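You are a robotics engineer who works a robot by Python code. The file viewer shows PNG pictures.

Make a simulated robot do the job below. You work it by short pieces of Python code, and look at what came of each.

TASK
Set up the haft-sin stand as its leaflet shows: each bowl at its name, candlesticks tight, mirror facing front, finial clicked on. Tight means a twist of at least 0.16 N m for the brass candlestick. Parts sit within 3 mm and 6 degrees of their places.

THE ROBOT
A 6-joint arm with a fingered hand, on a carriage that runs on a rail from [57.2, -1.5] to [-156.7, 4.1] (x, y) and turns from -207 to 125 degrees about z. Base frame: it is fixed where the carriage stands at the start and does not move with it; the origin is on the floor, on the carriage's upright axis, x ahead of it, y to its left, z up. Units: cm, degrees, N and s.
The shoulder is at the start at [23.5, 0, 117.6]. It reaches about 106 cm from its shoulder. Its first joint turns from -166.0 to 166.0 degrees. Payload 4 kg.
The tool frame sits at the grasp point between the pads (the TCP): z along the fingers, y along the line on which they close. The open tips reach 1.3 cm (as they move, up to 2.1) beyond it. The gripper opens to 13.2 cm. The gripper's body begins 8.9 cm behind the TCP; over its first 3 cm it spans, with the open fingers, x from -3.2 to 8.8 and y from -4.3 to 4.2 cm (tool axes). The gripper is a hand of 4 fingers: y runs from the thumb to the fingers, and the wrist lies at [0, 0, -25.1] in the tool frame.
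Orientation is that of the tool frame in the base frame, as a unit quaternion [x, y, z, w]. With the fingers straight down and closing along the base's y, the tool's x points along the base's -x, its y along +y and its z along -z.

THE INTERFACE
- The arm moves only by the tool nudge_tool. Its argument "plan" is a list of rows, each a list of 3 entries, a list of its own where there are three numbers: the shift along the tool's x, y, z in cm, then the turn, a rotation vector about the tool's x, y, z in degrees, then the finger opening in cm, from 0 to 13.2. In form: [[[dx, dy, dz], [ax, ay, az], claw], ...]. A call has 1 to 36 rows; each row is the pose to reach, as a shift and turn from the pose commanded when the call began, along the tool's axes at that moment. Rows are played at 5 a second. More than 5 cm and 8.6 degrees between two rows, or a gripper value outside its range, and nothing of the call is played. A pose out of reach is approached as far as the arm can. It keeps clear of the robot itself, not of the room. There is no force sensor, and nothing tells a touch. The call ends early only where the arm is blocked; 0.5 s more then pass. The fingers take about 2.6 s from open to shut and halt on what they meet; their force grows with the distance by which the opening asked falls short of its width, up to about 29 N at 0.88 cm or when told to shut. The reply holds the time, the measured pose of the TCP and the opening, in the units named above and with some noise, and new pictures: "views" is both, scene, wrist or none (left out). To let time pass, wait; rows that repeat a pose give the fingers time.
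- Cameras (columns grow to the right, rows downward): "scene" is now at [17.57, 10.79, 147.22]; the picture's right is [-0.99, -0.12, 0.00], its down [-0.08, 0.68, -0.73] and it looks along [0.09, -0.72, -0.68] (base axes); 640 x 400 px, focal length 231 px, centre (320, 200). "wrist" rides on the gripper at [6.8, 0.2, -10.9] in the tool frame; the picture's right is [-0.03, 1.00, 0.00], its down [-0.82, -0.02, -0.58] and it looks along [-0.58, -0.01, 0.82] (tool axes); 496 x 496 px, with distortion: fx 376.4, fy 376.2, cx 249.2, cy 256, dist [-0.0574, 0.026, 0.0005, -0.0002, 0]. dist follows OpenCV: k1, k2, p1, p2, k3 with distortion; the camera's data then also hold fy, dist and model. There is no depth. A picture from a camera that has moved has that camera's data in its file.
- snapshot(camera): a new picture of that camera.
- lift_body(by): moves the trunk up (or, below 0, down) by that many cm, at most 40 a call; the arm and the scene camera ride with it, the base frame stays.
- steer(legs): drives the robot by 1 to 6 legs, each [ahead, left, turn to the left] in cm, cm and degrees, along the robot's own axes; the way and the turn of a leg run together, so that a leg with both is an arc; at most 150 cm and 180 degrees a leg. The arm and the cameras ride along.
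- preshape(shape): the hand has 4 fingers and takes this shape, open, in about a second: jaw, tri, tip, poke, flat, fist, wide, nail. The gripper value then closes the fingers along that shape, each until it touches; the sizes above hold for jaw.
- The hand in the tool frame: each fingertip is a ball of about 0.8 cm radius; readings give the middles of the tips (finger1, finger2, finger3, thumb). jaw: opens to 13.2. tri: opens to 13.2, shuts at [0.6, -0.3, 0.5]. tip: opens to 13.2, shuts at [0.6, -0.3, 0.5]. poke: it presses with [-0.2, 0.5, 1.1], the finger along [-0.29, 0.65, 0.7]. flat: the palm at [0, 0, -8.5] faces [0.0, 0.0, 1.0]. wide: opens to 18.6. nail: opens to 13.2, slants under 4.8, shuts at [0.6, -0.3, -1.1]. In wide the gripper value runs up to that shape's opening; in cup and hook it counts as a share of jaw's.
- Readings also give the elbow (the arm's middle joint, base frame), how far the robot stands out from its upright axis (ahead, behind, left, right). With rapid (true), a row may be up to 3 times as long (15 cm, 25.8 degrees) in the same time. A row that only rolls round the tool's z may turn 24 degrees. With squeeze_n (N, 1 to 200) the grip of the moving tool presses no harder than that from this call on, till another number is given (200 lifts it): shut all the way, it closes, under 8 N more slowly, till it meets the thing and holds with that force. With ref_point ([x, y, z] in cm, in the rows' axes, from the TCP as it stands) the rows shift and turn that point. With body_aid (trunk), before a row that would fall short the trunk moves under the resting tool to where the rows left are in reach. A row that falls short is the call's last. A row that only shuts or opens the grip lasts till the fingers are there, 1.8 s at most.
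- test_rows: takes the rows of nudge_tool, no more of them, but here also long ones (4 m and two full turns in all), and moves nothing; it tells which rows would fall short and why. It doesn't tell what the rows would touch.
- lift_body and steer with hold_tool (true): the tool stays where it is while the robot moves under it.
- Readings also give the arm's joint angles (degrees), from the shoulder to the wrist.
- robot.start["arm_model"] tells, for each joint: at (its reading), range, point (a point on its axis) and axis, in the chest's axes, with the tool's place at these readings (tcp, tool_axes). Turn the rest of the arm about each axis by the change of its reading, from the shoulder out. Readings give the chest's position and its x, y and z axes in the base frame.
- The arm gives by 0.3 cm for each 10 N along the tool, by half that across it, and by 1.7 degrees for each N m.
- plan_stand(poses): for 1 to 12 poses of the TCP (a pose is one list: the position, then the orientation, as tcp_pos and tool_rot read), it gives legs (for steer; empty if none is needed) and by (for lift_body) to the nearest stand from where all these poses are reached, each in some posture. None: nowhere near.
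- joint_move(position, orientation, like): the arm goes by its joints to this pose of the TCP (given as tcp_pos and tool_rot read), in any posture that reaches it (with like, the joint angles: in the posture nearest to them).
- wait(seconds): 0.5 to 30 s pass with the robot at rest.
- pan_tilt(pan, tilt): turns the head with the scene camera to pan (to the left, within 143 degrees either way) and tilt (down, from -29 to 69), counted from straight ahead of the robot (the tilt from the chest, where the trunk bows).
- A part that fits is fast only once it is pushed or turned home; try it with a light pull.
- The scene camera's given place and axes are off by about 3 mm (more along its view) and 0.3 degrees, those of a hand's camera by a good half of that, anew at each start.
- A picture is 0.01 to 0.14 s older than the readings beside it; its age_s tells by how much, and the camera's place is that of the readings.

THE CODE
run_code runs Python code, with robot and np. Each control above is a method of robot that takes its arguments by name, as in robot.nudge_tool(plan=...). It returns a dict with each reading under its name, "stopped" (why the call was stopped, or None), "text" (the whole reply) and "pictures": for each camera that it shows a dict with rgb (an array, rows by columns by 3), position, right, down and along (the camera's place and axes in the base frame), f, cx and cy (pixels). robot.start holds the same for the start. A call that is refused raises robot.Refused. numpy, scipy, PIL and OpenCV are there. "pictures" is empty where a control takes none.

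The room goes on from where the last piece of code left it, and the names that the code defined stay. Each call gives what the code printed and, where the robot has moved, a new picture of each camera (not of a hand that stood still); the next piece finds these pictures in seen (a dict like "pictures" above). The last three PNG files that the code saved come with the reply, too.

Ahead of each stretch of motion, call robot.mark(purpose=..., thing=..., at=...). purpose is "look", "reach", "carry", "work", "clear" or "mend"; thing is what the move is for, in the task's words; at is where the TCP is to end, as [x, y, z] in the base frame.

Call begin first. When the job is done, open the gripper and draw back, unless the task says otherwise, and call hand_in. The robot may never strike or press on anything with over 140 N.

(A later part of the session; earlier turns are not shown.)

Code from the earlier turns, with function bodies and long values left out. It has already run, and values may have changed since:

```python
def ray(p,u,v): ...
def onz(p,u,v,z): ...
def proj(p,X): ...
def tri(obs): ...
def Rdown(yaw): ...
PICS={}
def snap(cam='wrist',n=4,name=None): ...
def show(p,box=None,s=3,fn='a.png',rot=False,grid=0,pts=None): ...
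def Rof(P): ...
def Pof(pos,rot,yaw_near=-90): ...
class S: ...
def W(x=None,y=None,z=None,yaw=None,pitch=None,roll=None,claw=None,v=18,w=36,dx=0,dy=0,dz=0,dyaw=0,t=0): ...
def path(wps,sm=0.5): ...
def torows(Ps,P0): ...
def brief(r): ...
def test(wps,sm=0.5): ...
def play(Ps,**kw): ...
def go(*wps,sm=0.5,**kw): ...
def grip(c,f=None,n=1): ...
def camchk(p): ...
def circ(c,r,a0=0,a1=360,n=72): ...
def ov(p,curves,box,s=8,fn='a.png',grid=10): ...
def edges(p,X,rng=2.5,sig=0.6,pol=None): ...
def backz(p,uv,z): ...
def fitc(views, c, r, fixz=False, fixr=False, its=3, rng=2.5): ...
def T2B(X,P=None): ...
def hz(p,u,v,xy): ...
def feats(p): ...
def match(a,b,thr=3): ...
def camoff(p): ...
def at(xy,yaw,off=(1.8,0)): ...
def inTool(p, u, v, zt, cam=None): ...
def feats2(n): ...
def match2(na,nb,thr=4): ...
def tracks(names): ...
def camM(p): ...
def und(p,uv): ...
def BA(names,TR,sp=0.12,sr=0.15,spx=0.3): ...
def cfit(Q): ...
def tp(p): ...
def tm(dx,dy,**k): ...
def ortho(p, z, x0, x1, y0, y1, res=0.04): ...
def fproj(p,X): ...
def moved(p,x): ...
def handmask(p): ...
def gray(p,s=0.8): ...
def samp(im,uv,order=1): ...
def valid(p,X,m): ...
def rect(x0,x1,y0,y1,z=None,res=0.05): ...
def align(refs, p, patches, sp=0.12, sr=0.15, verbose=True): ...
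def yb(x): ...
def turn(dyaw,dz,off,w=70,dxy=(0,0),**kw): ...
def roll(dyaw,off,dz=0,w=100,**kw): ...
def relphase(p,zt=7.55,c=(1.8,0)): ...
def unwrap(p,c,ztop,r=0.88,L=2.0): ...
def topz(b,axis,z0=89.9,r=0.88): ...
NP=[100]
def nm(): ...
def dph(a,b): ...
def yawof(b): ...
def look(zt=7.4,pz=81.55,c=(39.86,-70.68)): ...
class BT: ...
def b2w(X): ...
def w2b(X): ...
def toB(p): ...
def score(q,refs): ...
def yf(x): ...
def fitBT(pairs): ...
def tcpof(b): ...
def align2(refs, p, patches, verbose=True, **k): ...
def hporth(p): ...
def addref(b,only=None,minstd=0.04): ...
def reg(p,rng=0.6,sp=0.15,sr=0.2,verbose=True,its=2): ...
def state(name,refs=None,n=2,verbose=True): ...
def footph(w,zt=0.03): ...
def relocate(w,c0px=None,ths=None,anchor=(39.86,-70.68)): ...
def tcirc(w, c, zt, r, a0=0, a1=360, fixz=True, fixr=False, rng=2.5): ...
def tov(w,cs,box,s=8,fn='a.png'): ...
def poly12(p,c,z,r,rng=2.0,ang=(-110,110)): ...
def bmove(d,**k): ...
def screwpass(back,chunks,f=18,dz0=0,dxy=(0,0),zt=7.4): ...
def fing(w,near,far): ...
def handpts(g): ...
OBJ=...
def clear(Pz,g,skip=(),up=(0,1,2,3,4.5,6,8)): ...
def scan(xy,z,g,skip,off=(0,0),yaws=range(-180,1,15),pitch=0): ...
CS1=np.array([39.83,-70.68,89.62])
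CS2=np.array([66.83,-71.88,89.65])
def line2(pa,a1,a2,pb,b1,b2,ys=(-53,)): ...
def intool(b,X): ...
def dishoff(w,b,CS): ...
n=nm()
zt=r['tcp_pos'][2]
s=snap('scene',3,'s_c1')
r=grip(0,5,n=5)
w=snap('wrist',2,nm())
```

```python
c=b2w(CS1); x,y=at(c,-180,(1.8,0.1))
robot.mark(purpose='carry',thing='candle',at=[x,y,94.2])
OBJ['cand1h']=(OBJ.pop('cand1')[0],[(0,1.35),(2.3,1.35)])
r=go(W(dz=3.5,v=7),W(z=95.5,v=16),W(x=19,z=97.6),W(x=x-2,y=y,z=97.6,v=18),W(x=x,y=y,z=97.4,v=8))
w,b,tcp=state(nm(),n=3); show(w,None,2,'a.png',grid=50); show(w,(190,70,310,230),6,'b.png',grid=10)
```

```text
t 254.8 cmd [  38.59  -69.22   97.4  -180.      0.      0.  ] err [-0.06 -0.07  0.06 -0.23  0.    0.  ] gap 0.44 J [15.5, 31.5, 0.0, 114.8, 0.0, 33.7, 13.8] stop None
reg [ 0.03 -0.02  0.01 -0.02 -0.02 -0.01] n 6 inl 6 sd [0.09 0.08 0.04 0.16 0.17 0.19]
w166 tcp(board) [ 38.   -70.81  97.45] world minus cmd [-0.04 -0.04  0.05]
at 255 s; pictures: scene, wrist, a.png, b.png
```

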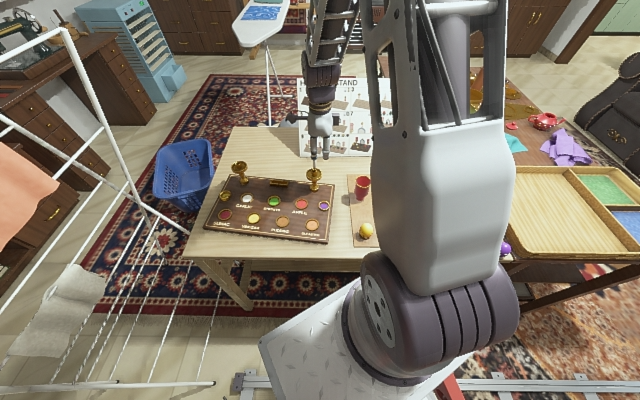

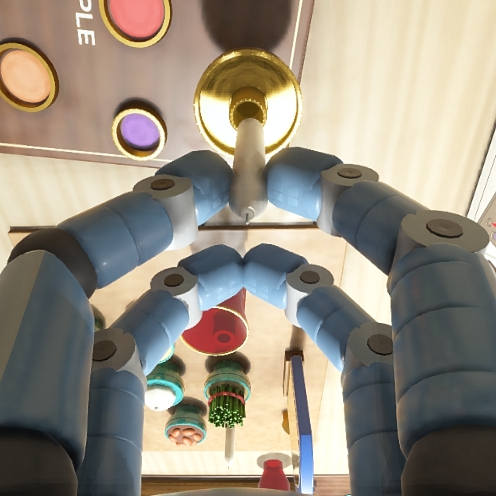

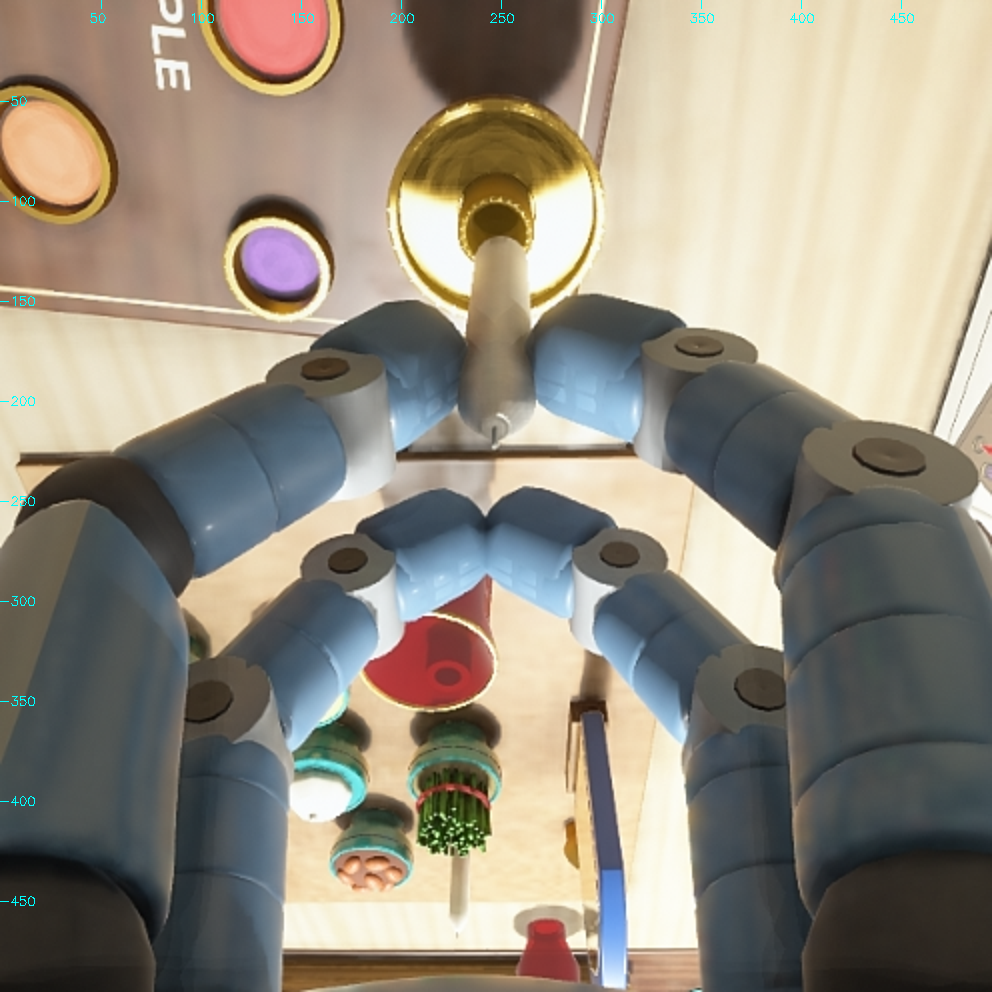

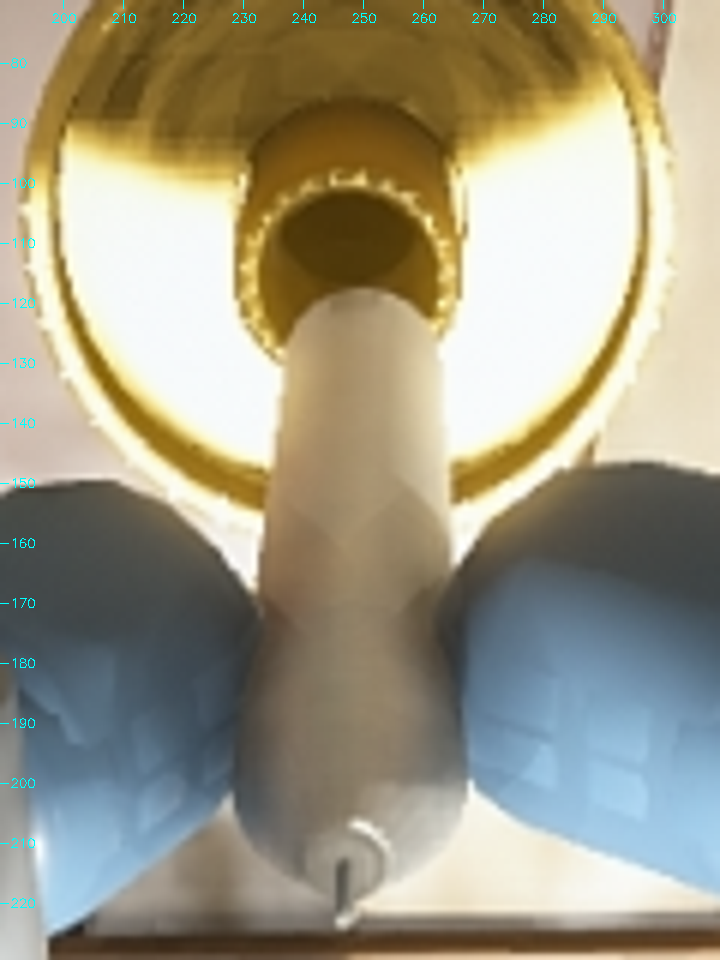

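```python
zt=97.45-89.62
print('socket',inTool(w,247.6,115,zt), 'near inner',inTool(w,247.6,101.6,zt),'l',inTool(w,232.3,115,zt),'r',inTool(w,262.8,115,zt))
print('model',intool(b,CS1))
for z in (5.6,6.0,6.4): print(z,'bottom near',inTool(w,249.5,117.3,z),'l',inTool(w,236.6,131,z),'r',inTool(w,262.9,131,z))
so=tcirc(w,(1.85,0.05),zt,0.72,-100,100,rng=2)
ca=tcirc(w,(1.65,0.2),6.4,0.6,-95,95,rng=2)
print(so,ca)
tov(w,[so,ca],(215,80,280,150),12,'a.png')
s=snap('scene',4); show(s,(295,135,335,195),14,'b.png',grid=5)
print(proj(s,np.array([b2w(CS1),b2w(CS1)+[0,0,1.4],b2w(CS1)+[0,0,7.3]])))
```

```text
socket [1.98 0.04 7.83] near inner [2.6  0.06 7.83] l [ 2.   -0.7   7.83] r [1.96 0.78 7.83]
model [1.83 0.05 7.83]
5.6 bottom near [2.46 0.15 5.6 ] l [ 1.88 -0.43  5.6 ] r [1.85 0.72 5.6 ]
6.0 bottom near [2.35 0.15 6.  ] l [ 1.76 -0.45  6.  ] r [1.73 0.73 6.  ]
6.4 bottom near [2.24 0.14 6.4 ] l [ 1.64 -0.46  6.4 ] r [1.61 0.74 6.4 ]
circle [ 1.9  -0.04 -7.83  0.74] mad 0.006 n [72]
circle [ 1.63 -0.15 -6.4   0.61] mad 0.005 n [68]
[1.9  0.04 7.83 0.74] [1.63 0.15 6.4  0.61]
[[315.83 171.7 ]
 [315.77 168.75]
 [315.51 155.33]]
at 255 s; pictures: a.png, b.png
```

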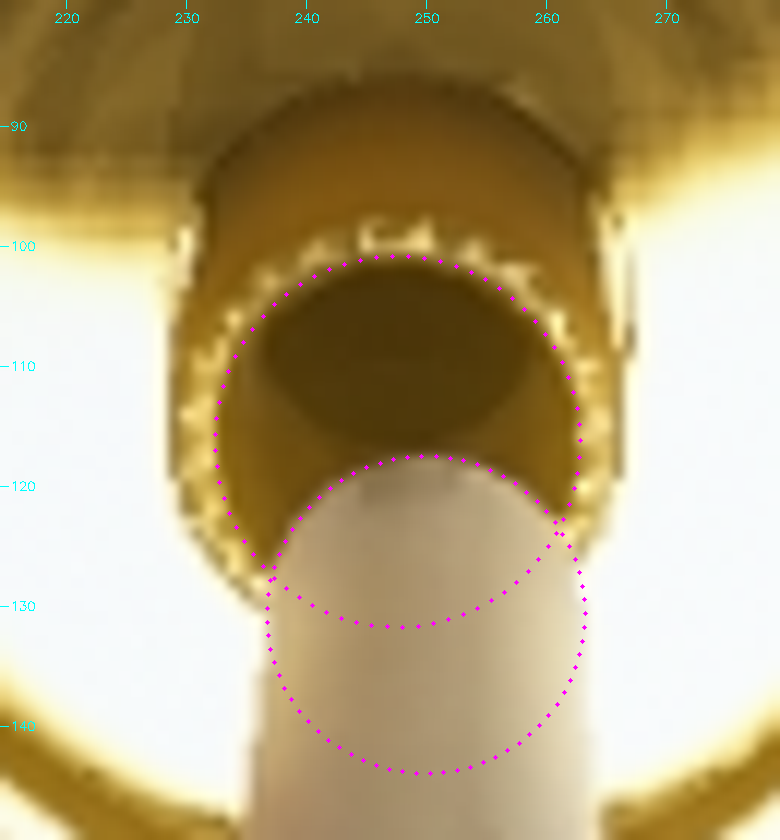

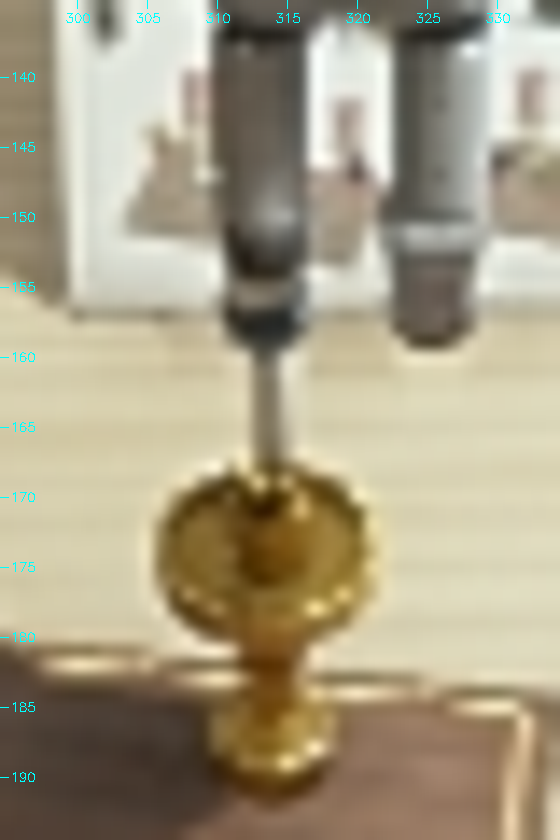

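```python
for z in (9.4,9.8,10.2,10.6): print(z,inTool(w,247.4,116.5,z),inTool(w,236,108,z))
r=go(tm(0.22,-0.11,z=96.1,v=3),sm=0.4)
w=snap('wrist',3,nm()); zt=w['tcp'][2]-89.62; print(w['tcp'],zt)
show(w,(215,80,285,160),12,'a.png',grid=10)
```

```text
9.4 [1.49 0.01 9.4 ] [ 1.94 -0.56  9.4 ]
9.8 [1.39 0.01 9.8 ] [ 1.85 -0.58  9.8 ]
10.2 [ 1.28  0.01 10.2 ] [ 1.75 -0.6  10.2 ]
10.6 [ 1.18  0.   10.6 ] [ 1.65 -0.61 10.6 ]
t 256.0 cmd [  38.81  -69.11   96.1  -180.      0.      0.  ] err [-0.22  0.1   0.09 -0.23  0.    0.  ] gap 0.44 J [15.3, 32.7, 0.0, 115.3, 0.1, 31.9, 14.0] stop None
Traceback (most recent call last):
  File "code99", line 3, in <module>
    w=snap('wrist',3,nm()); zt=w['tcp'][2]-89.62; print(w['tcp'],zt)
                               ~^^^^^^^
KeyError: 'tcp'
at 256 s; pictures: scene, wrist
```

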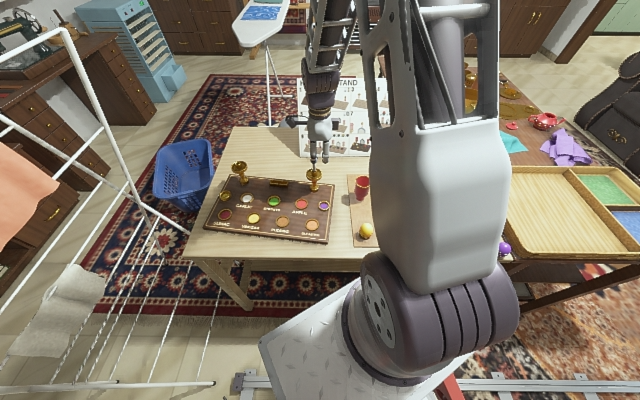

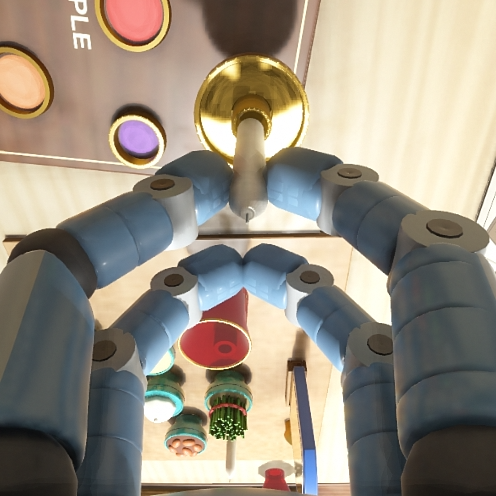

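```python
zt=tcpof(w)[2]-89.62; print(tcpof(w),zt)
so=tcirc(w,(1.85,0.25),zt,0.74,-100,100,rng=2.5)
ca=tcirc(w,(1.63,0.15),6.4,0.6,-95,95,rng=1.5)
print(so,ca)
tov(w,[so,ca],(215,85,285,155),12,'a.png'); show(w,(215,85,285,155),12,'b.png',grid=10)
```

```text
[ 38.66 -68.85  96.32] 6.70013739587597
circle [ 1.78 -0.26 -6.7   0.7 ] mad 0.01 n [63]
circle [ 1.61 -0.15 -6.4   0.61] mad 0.004 n [72]
[1.78 0.26 6.7  0.7 ] [1.61 0.15 6.4  0.62]
at 256 s; pictures: a.png, b.png
```

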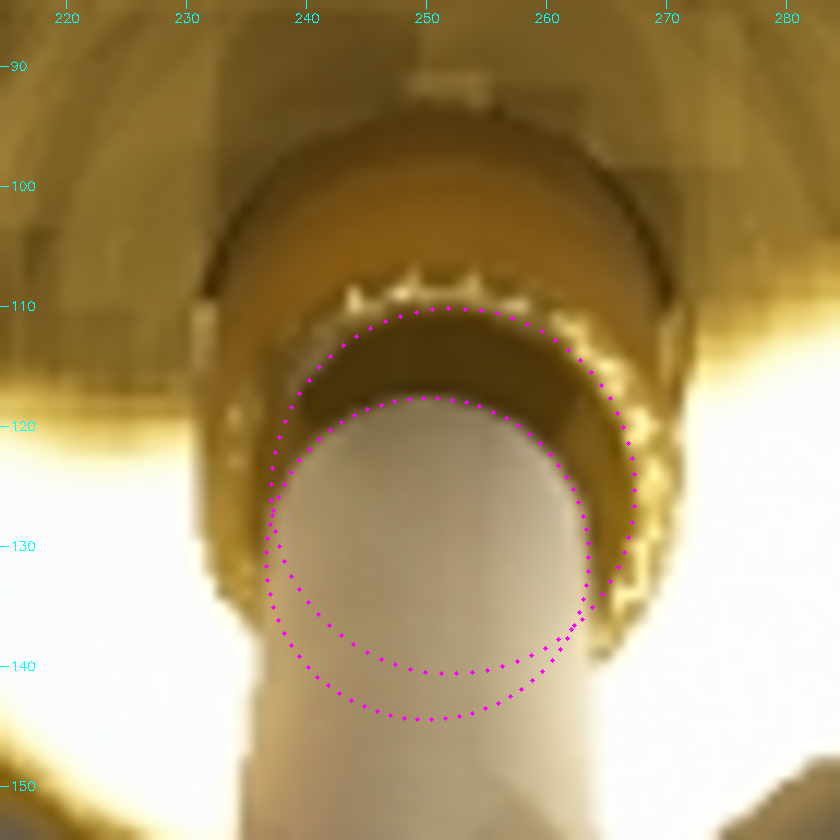

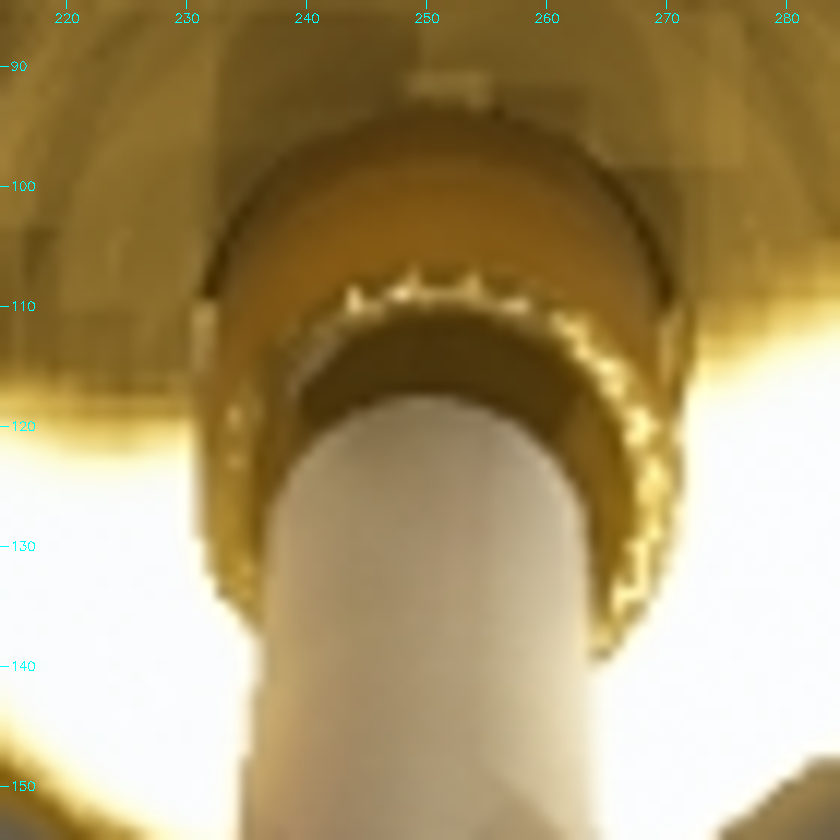

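```python
r=go(tm(0.08,0.05,dz=-0.2,v=1.5),W(z=94.6,v=2.5),sm=0.4)
w=snap('wrist',3,nm()); zt=tcpof(w)[2]-89.62; print(tcpof(w),zt,r['fingertips'])
show(w,(205,90,295,240),7,'a.png',grid=10)
```

```text
t 257.5 cmd [  38.89  -69.16   94.6  -180.      0.      0.  ] err [-0.17 -0.01 -0.01 -0.23  0.    0.  ] gap 0.44 J [15.3, 34.5, 0.0, 115.5, 0.1, 30.0, 14.1] stop None
[ 38.72 -69.04  94.55] 4.931978013818565 [[1.76, 1.32, 0.47], [-1.76, 0.36, 0.43], [-1.76, -0.76, 0.51], [1.76, -1.11, 0.49]]
at 258 s; pictures: scene, wrist, a.png
```

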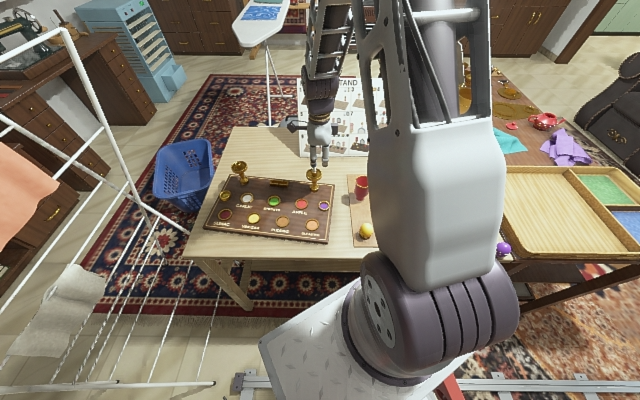

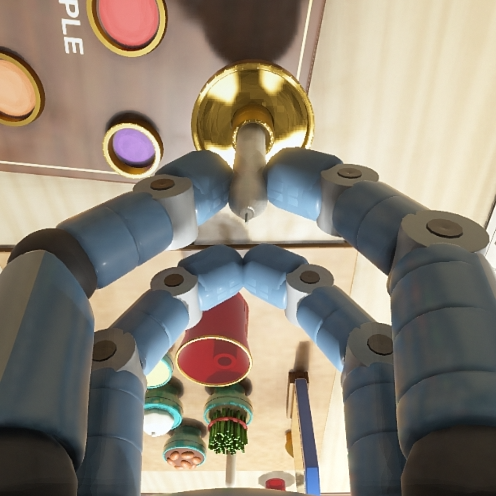

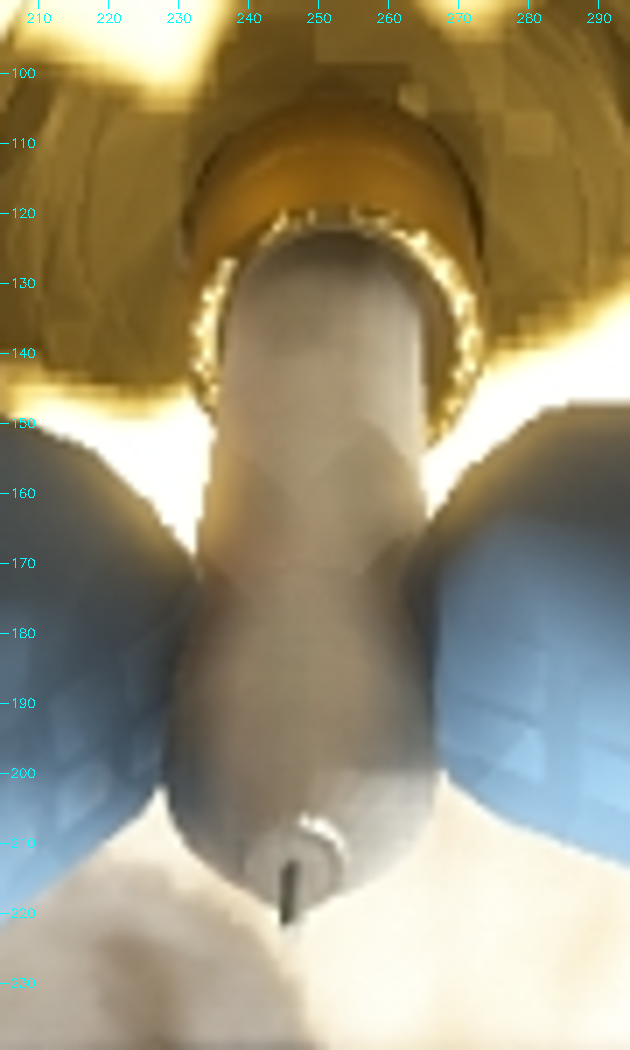

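```python
r=go(tm(0.0,0.06,z=93.4,v=2),sm=0.3)
w=snap('wrist',3,nm()); zt=tcpof(w)[2]-89.62; print(tcpof(w),zt,r['fingertips'])
show(w,(205,90,295,240),7,'a.png',grid=10)
```

```text
t 258.8 cmd [  38.89  -69.22   93.4  -180.      0.      0.  ] err [-0.   -0.05  0.01 -0.23 -0.11  0.  ] gap 0.46 J [15.3, 35.9, 0.0, 115.1, 0.3, 28.8, 13.9] stop None
[ 38.82 -69.17  93.45] 3.830023344562534 [[1.76, 1.32, 0.47], [-1.76, 0.36, 0.43], [-1.76, -0.76, 0.51], [1.76, -1.11, 0.49]]
at 259 s; pictures: scene, wrist, a.png
```

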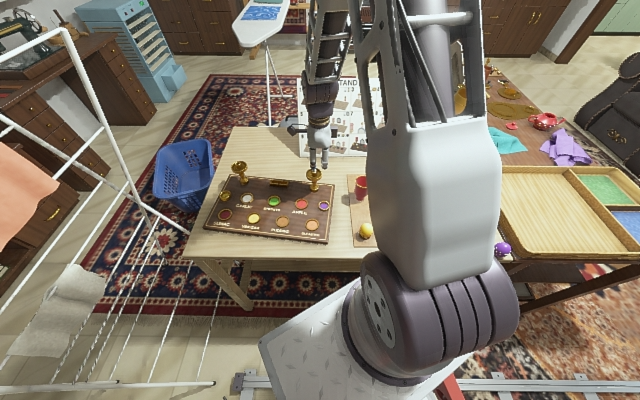

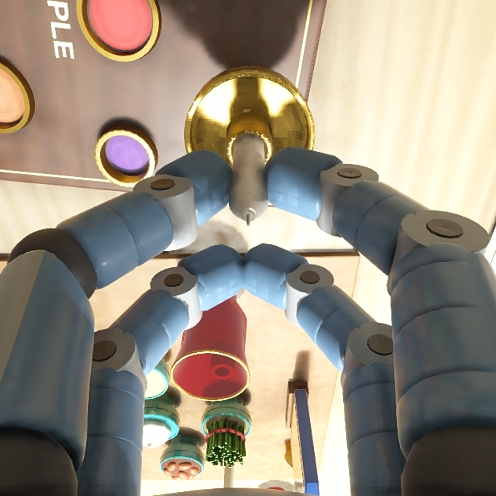

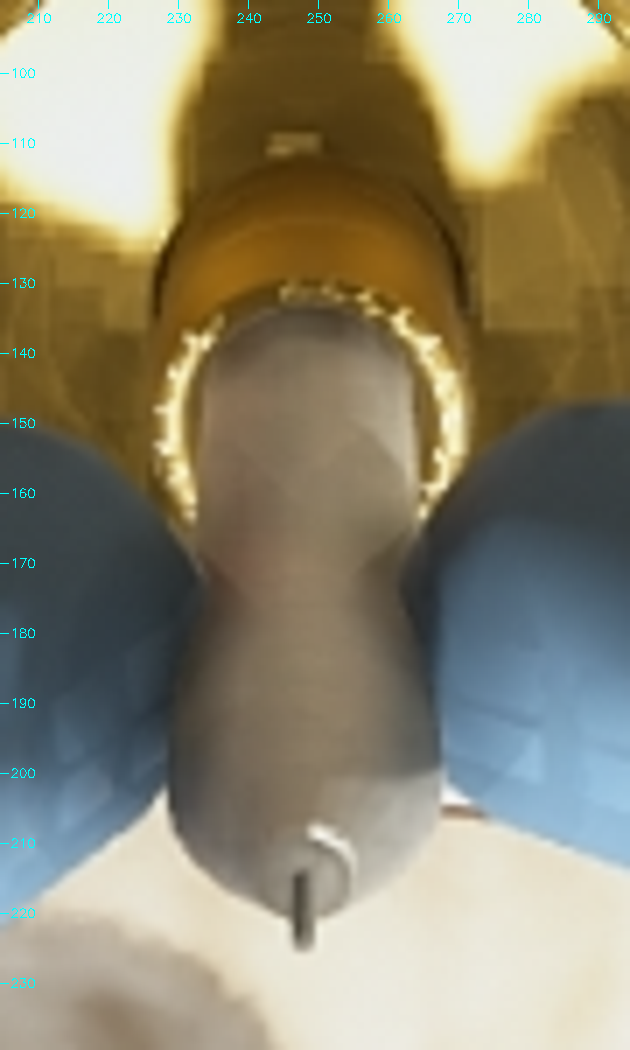

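```python
r=go(W(z=93.0,v=1.5),sm=0.2)
w=snap('wrist',3,nm()); zt=tcpof(w)[2]-89.62; print(tcpof(w),zt,r['fingertips'])
show(w,(205,90,295,240),7,'a.png',grid=10)
```

```text
t 259.6 cmd [  38.89  -69.22   93.   -180.      0.      0.  ] err [ 0.01 -0.04 -0.05 -0.23 -0.23 -0.11] gap 0.46 J [15.2, 36.4, 0.0, 115.2, 0.4, 28.3, 13.8] stop None
[ 38.84 -69.11  93.06] 3.441101507557292 [[1.8, 1.26, 0.43], [-1.76, 0.36, 0.43], [-1.76, -0.76, 0.51], [1.78, -1.0, 0.49]]
at 260 s; pictures: scene, wrist, a.png
```

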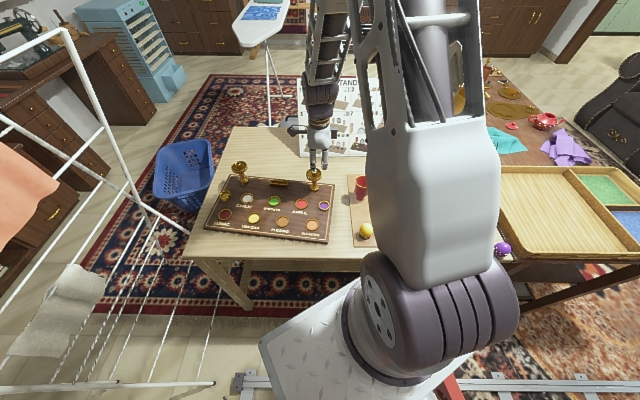

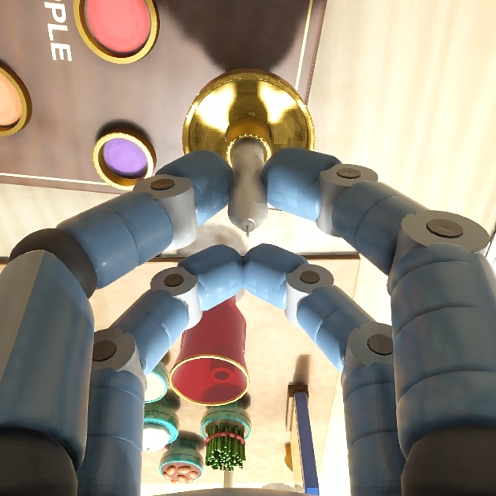

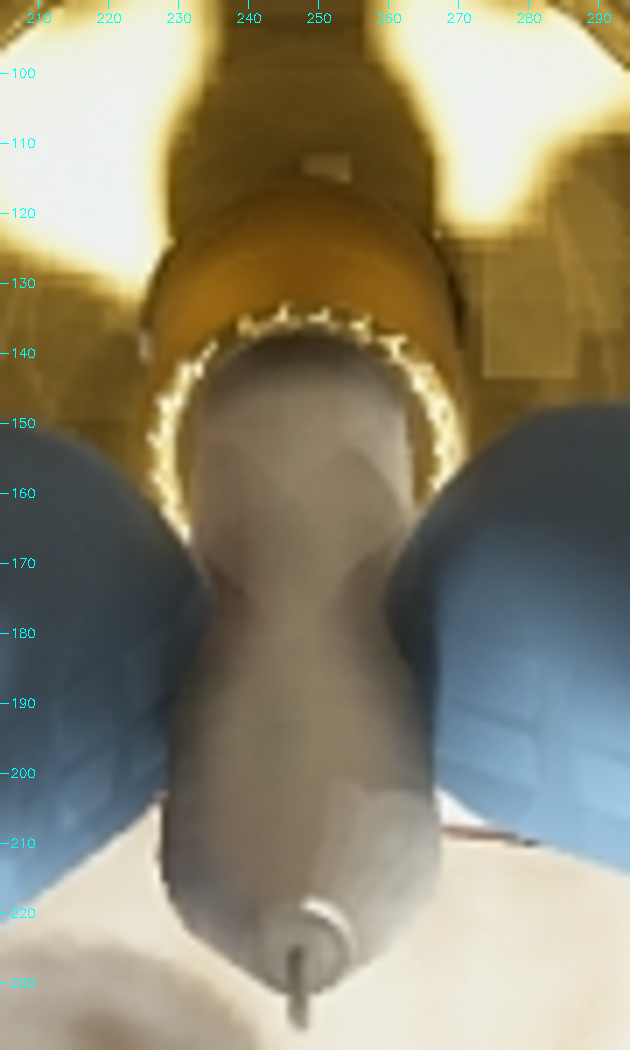

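```python
robot.mark(purpose='clear',thing='candle',at=[37,-69.2,97.5])
r=go(W(claw=3.2,t=0.7),sm=0.1)
robot.mark(purpose='reach',thing='second candle',at=[-2.2,-65.8,85.3])
r=go(W(dz=2.5,v=10),W(x=33,y=-68.5,z=97.6,v=16),W(x=4,y=-65.9,z=95,v=20),W(x=-2.2,y=-65.85,z=90.5,v=14),W(z=89,v=6))
w=snap('wrist',3,nm()); show(w,None,2,'a.png',grid=50); show(w,(205,80,295,220),7,'b.png',grid=10); print(tcpof(w))
s=snap('scene',4); show(s,(285,135,345,200),12,'c.png',grid=5)
```

```text
t 261.8 cmd [  38.89  -69.22   93.   -180.      0.      0.  ] err [-0.06 -0.01 -0.08 -0.23  0.    0.  ] gap 3.19 J [15.2, 36.5, 0.0, 115.2, 0.1, 28.2, 14.1] stop None
t 265.7 cmd [  -2.2   -65.85   89.   -180.      0.      0.  ] err [-0.02 -0.14  0.06 -0.23 -0.11  0.  ] gap 3.22 J [62.0, 43.8, 0.0, 108.0, 0.1, 28.2, -32.7] stop None
[ -2.31 -65.68  89.07]
at 266 s; pictures: scene, wrist, a.png, b.png, c.png
```

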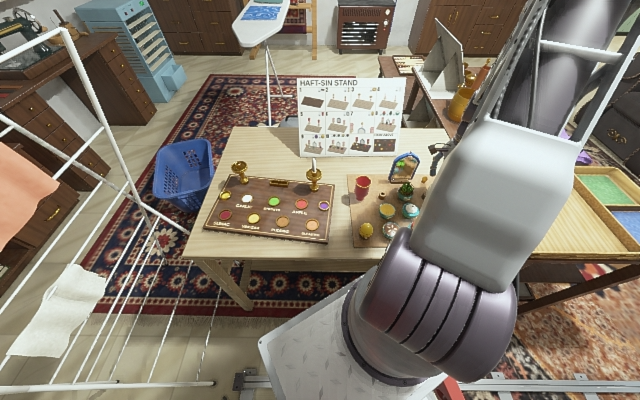

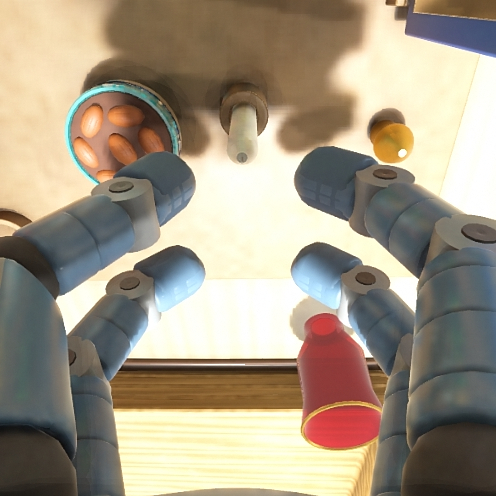

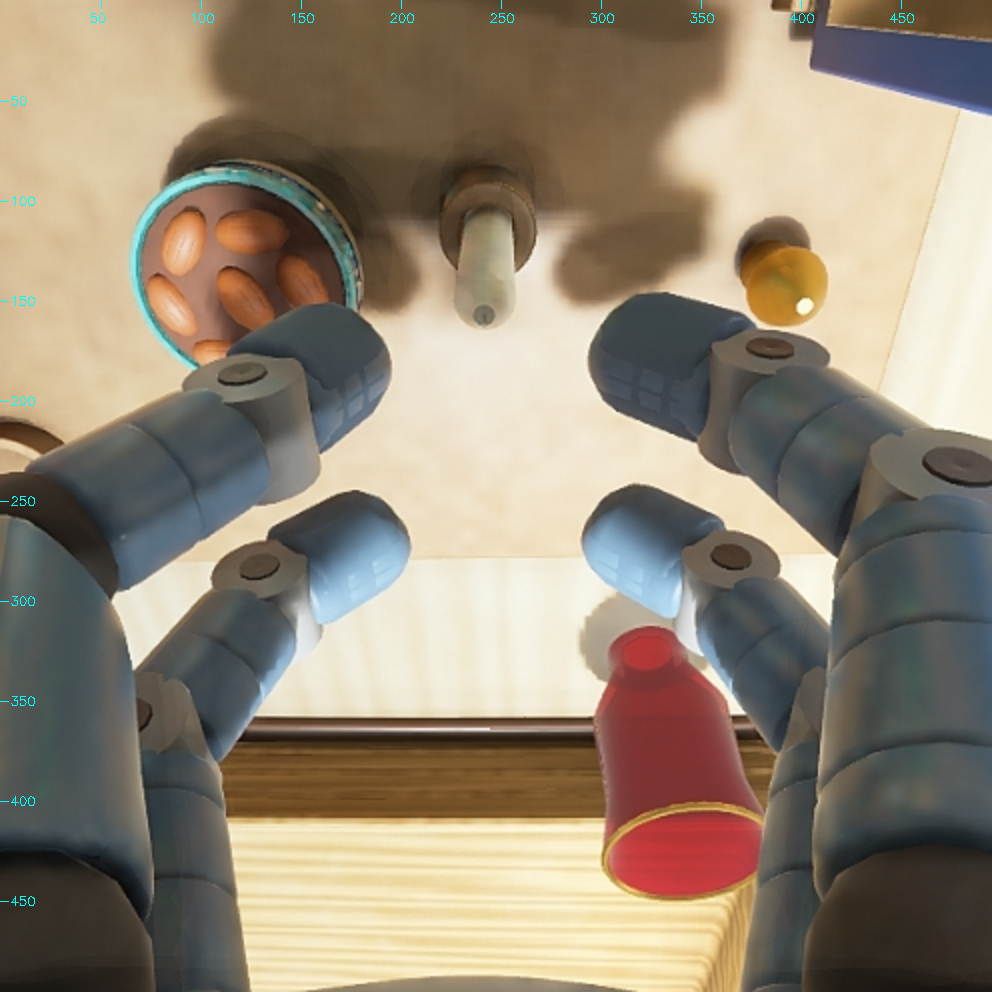

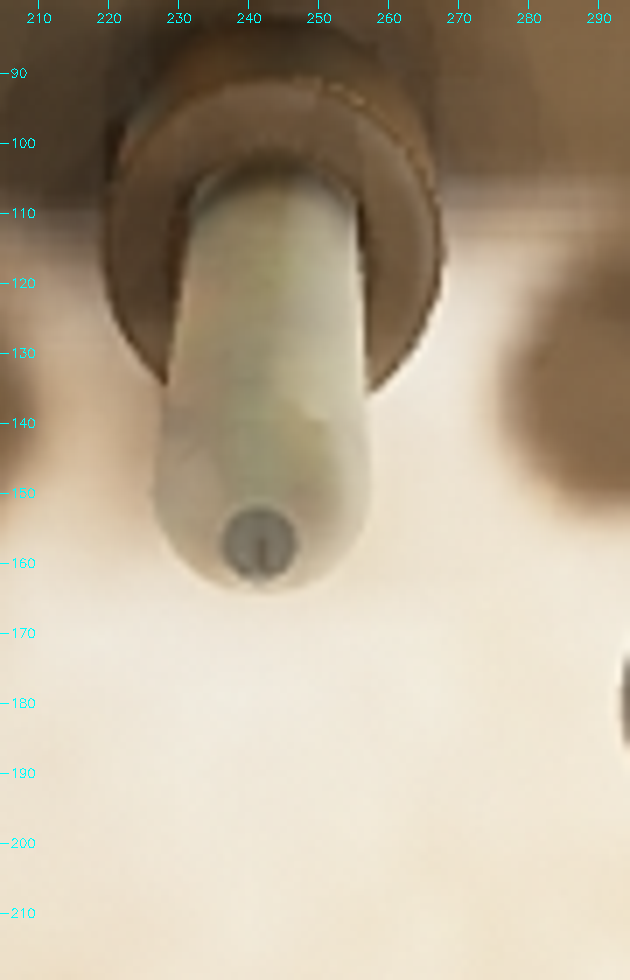

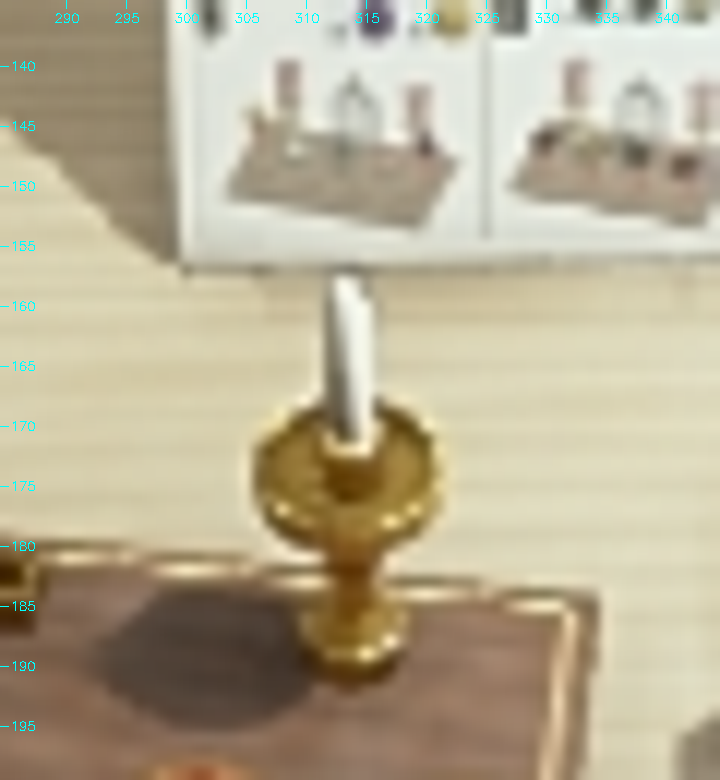

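```python
z=tcpof(w)[2]
a=inTool(w,241.5,157.2,z-86.8); b_=inTool(w,241.9,149.5,z-85.9); c_=inTool(w,243.6,114.5,z-81.2)
print(a,b_,c_); w163=PICS['w163']; print(inTool(w163,248.7,197.5,85.33-85.9),inTool(w163,248.7,209.5,85.33-86.8))
m=(a+b_)/2
r=go(tm(m[0]-1.78,m[1]-0.05,dz=-1.0,v=4),W(z=85.3,v=5),sm=0.4)
w=snap('wrist',3,nm()); show(w,(170,90,330,240),6,'b.png',grid=10); print(tcpof(w))
```

```text
[ 1.93 -0.16  2.27] [ 1.9  -0.16  3.17] [ 2.   -0.15  7.87]
[ 1.72  0.1  -0.57] [ 1.79  0.1  -1.47]
t 267.4 cmd [  -2.06  -65.64   85.3  -180.      0.      0.  ] err [-0.25  0.01 -0.28 -0.23 -0.11  0.  ] gap 3.22 J [62.1, 48.2, 0.0, 107.6, 0.1, 24.3, -32.8] stop None
[ -2.17 -65.53  85.1 ]
at 267 s; pictures: scene, wrist, b.png
```

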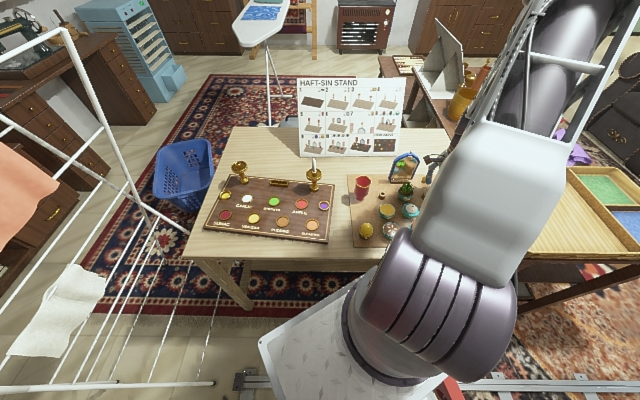

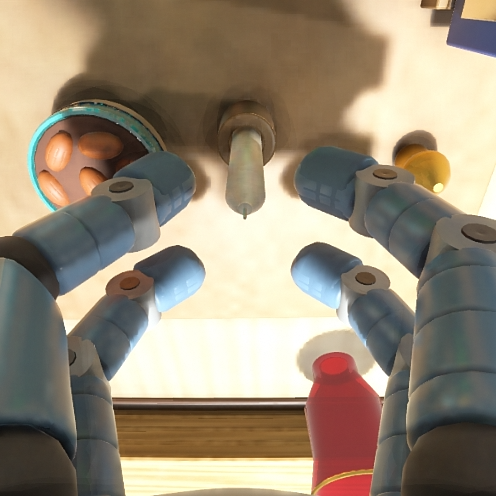

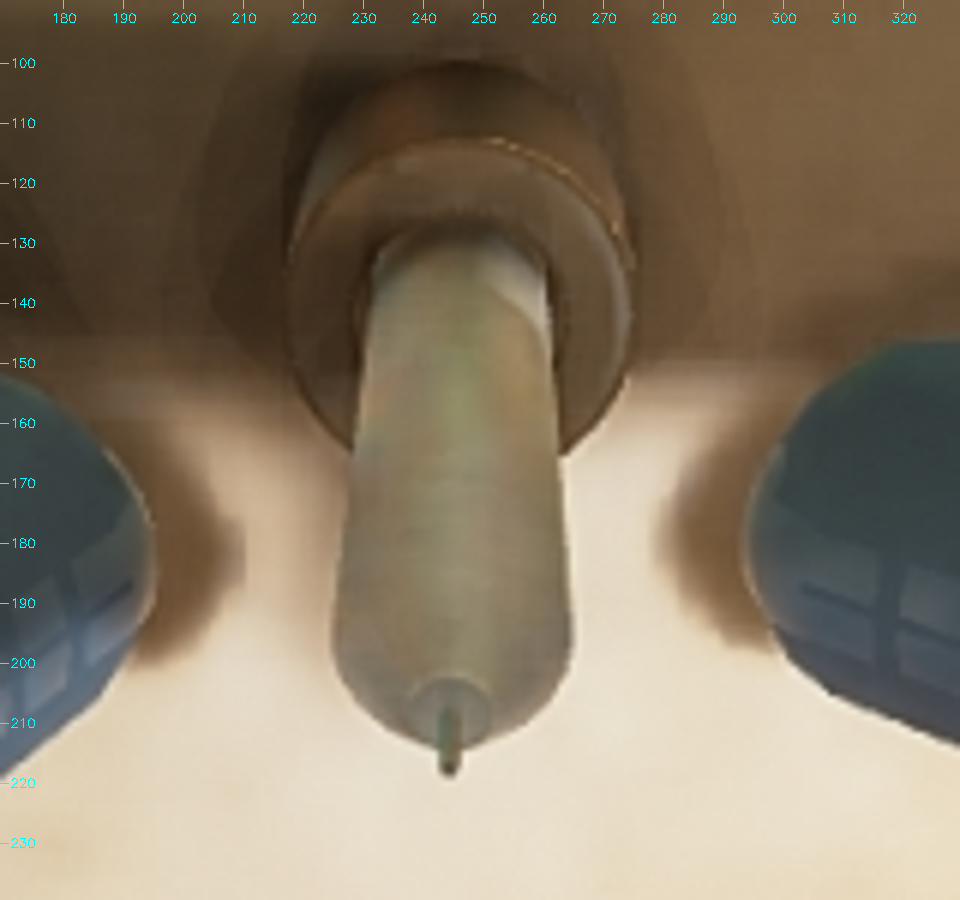

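```python
r=grip(0,5,n=4); w=snap('wrist',2,nm()); show(w,(170,90,330,240),6,'b.png',grid=10)
```

```text
t 269.1 cmd [  -2.06  -65.64   85.3  -180.      0.      0.  ] err [-0.26  0.01 -0.28 -0.23  0.    0.  ] gap 0.26 J [62.1, 48.2, 0.0, 107.6, 0.1, 24.2, -32.8] stop None
tips [[1.83, 1.43, 0.58], [-1.87, 0.62, 0.6], [-1.79, -0.59, 0.45], [1.82, -0.87, 0.46]]
at 269 s; pictures: scene, wrist, b.png
```

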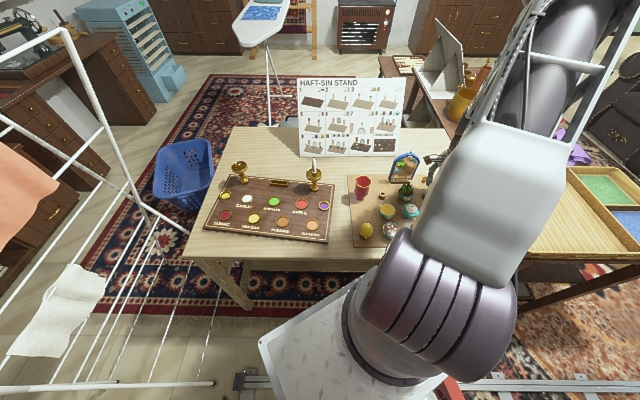

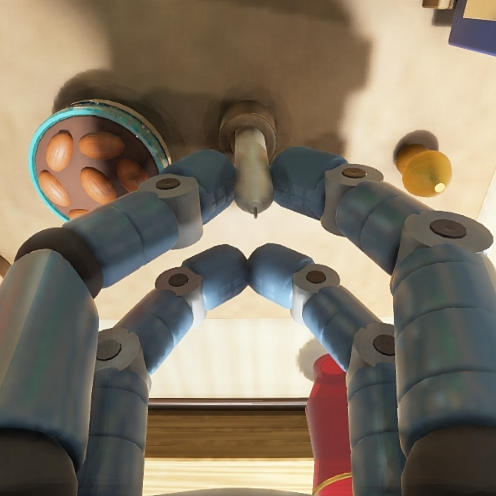

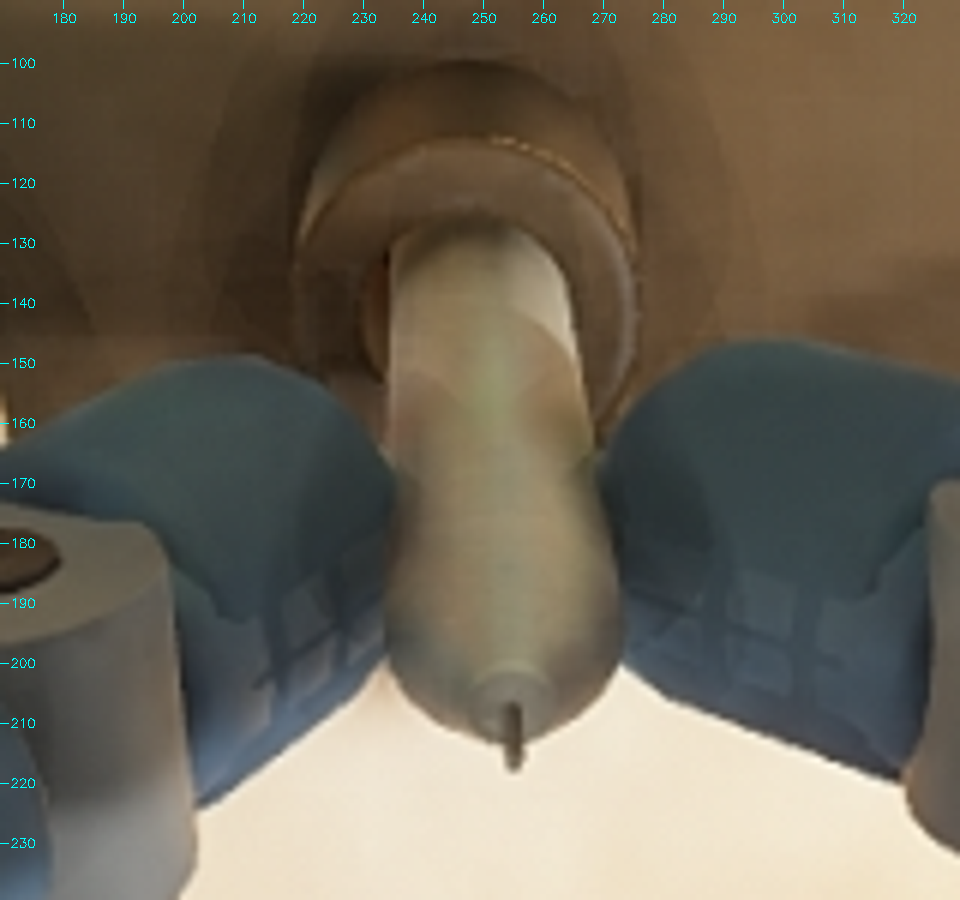

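```python
c=b2w(CS2); x,y=at(c,-180,(1.75,0.2))
robot.mark(purpose='carry',thing='second candle',at=[x,y,93.2])
OBJ['cand2h']=(OBJ.pop('cand2')[0],[(0,1.35),(2.3,1.35)])
r=go(W(dz=3.5,v=7),W(z=94.5,v=16),W(x=3,y=-65.3,z=97.5),W(x=40,y=-64,z=98.3,v=20),W(x=x-3,y=y+1,z=97.4,v=20),W(x=x,y=y,z=96.8,v=7),sm=0.6)
w,b,tcp=state(nm(),n=3); show(w,None,2,'a.png',grid=50); show(w,(205,80,295,230),7,'b.png',grid=10); print(r['fingertips'],intool(b,CS2))
```

```text
t 274.9 cmd [  65.38  -73.03   96.8  -180.      0.      0.  ] err [-0.19  0.04 -0.16 -0.23  0.    0.  ] gap 0.19 J [-7.3, 47.1, 0.0, 84.2, 0.0, 48.8, 36.7] stop None
reg [ 0.06  0.04  0.   -0.04  0.09 -0.07] n 22 inl 22 sd [0.03 0.06 0.03 0.12 0.06 0.02]
w174 tcp(board) [ 64.9  -71.66  96.66] world minus cmd [-0.15  0.21 -0.14]
[[1.83, 1.43, 0.58], [-1.87, 0.62, 0.6], [-1.79, -0.59, 0.45], [1.79, -0.92, 0.57]] [1.91 0.4  7.01]
at 275 s; pictures: scene, wrist, a.png, b.png
```

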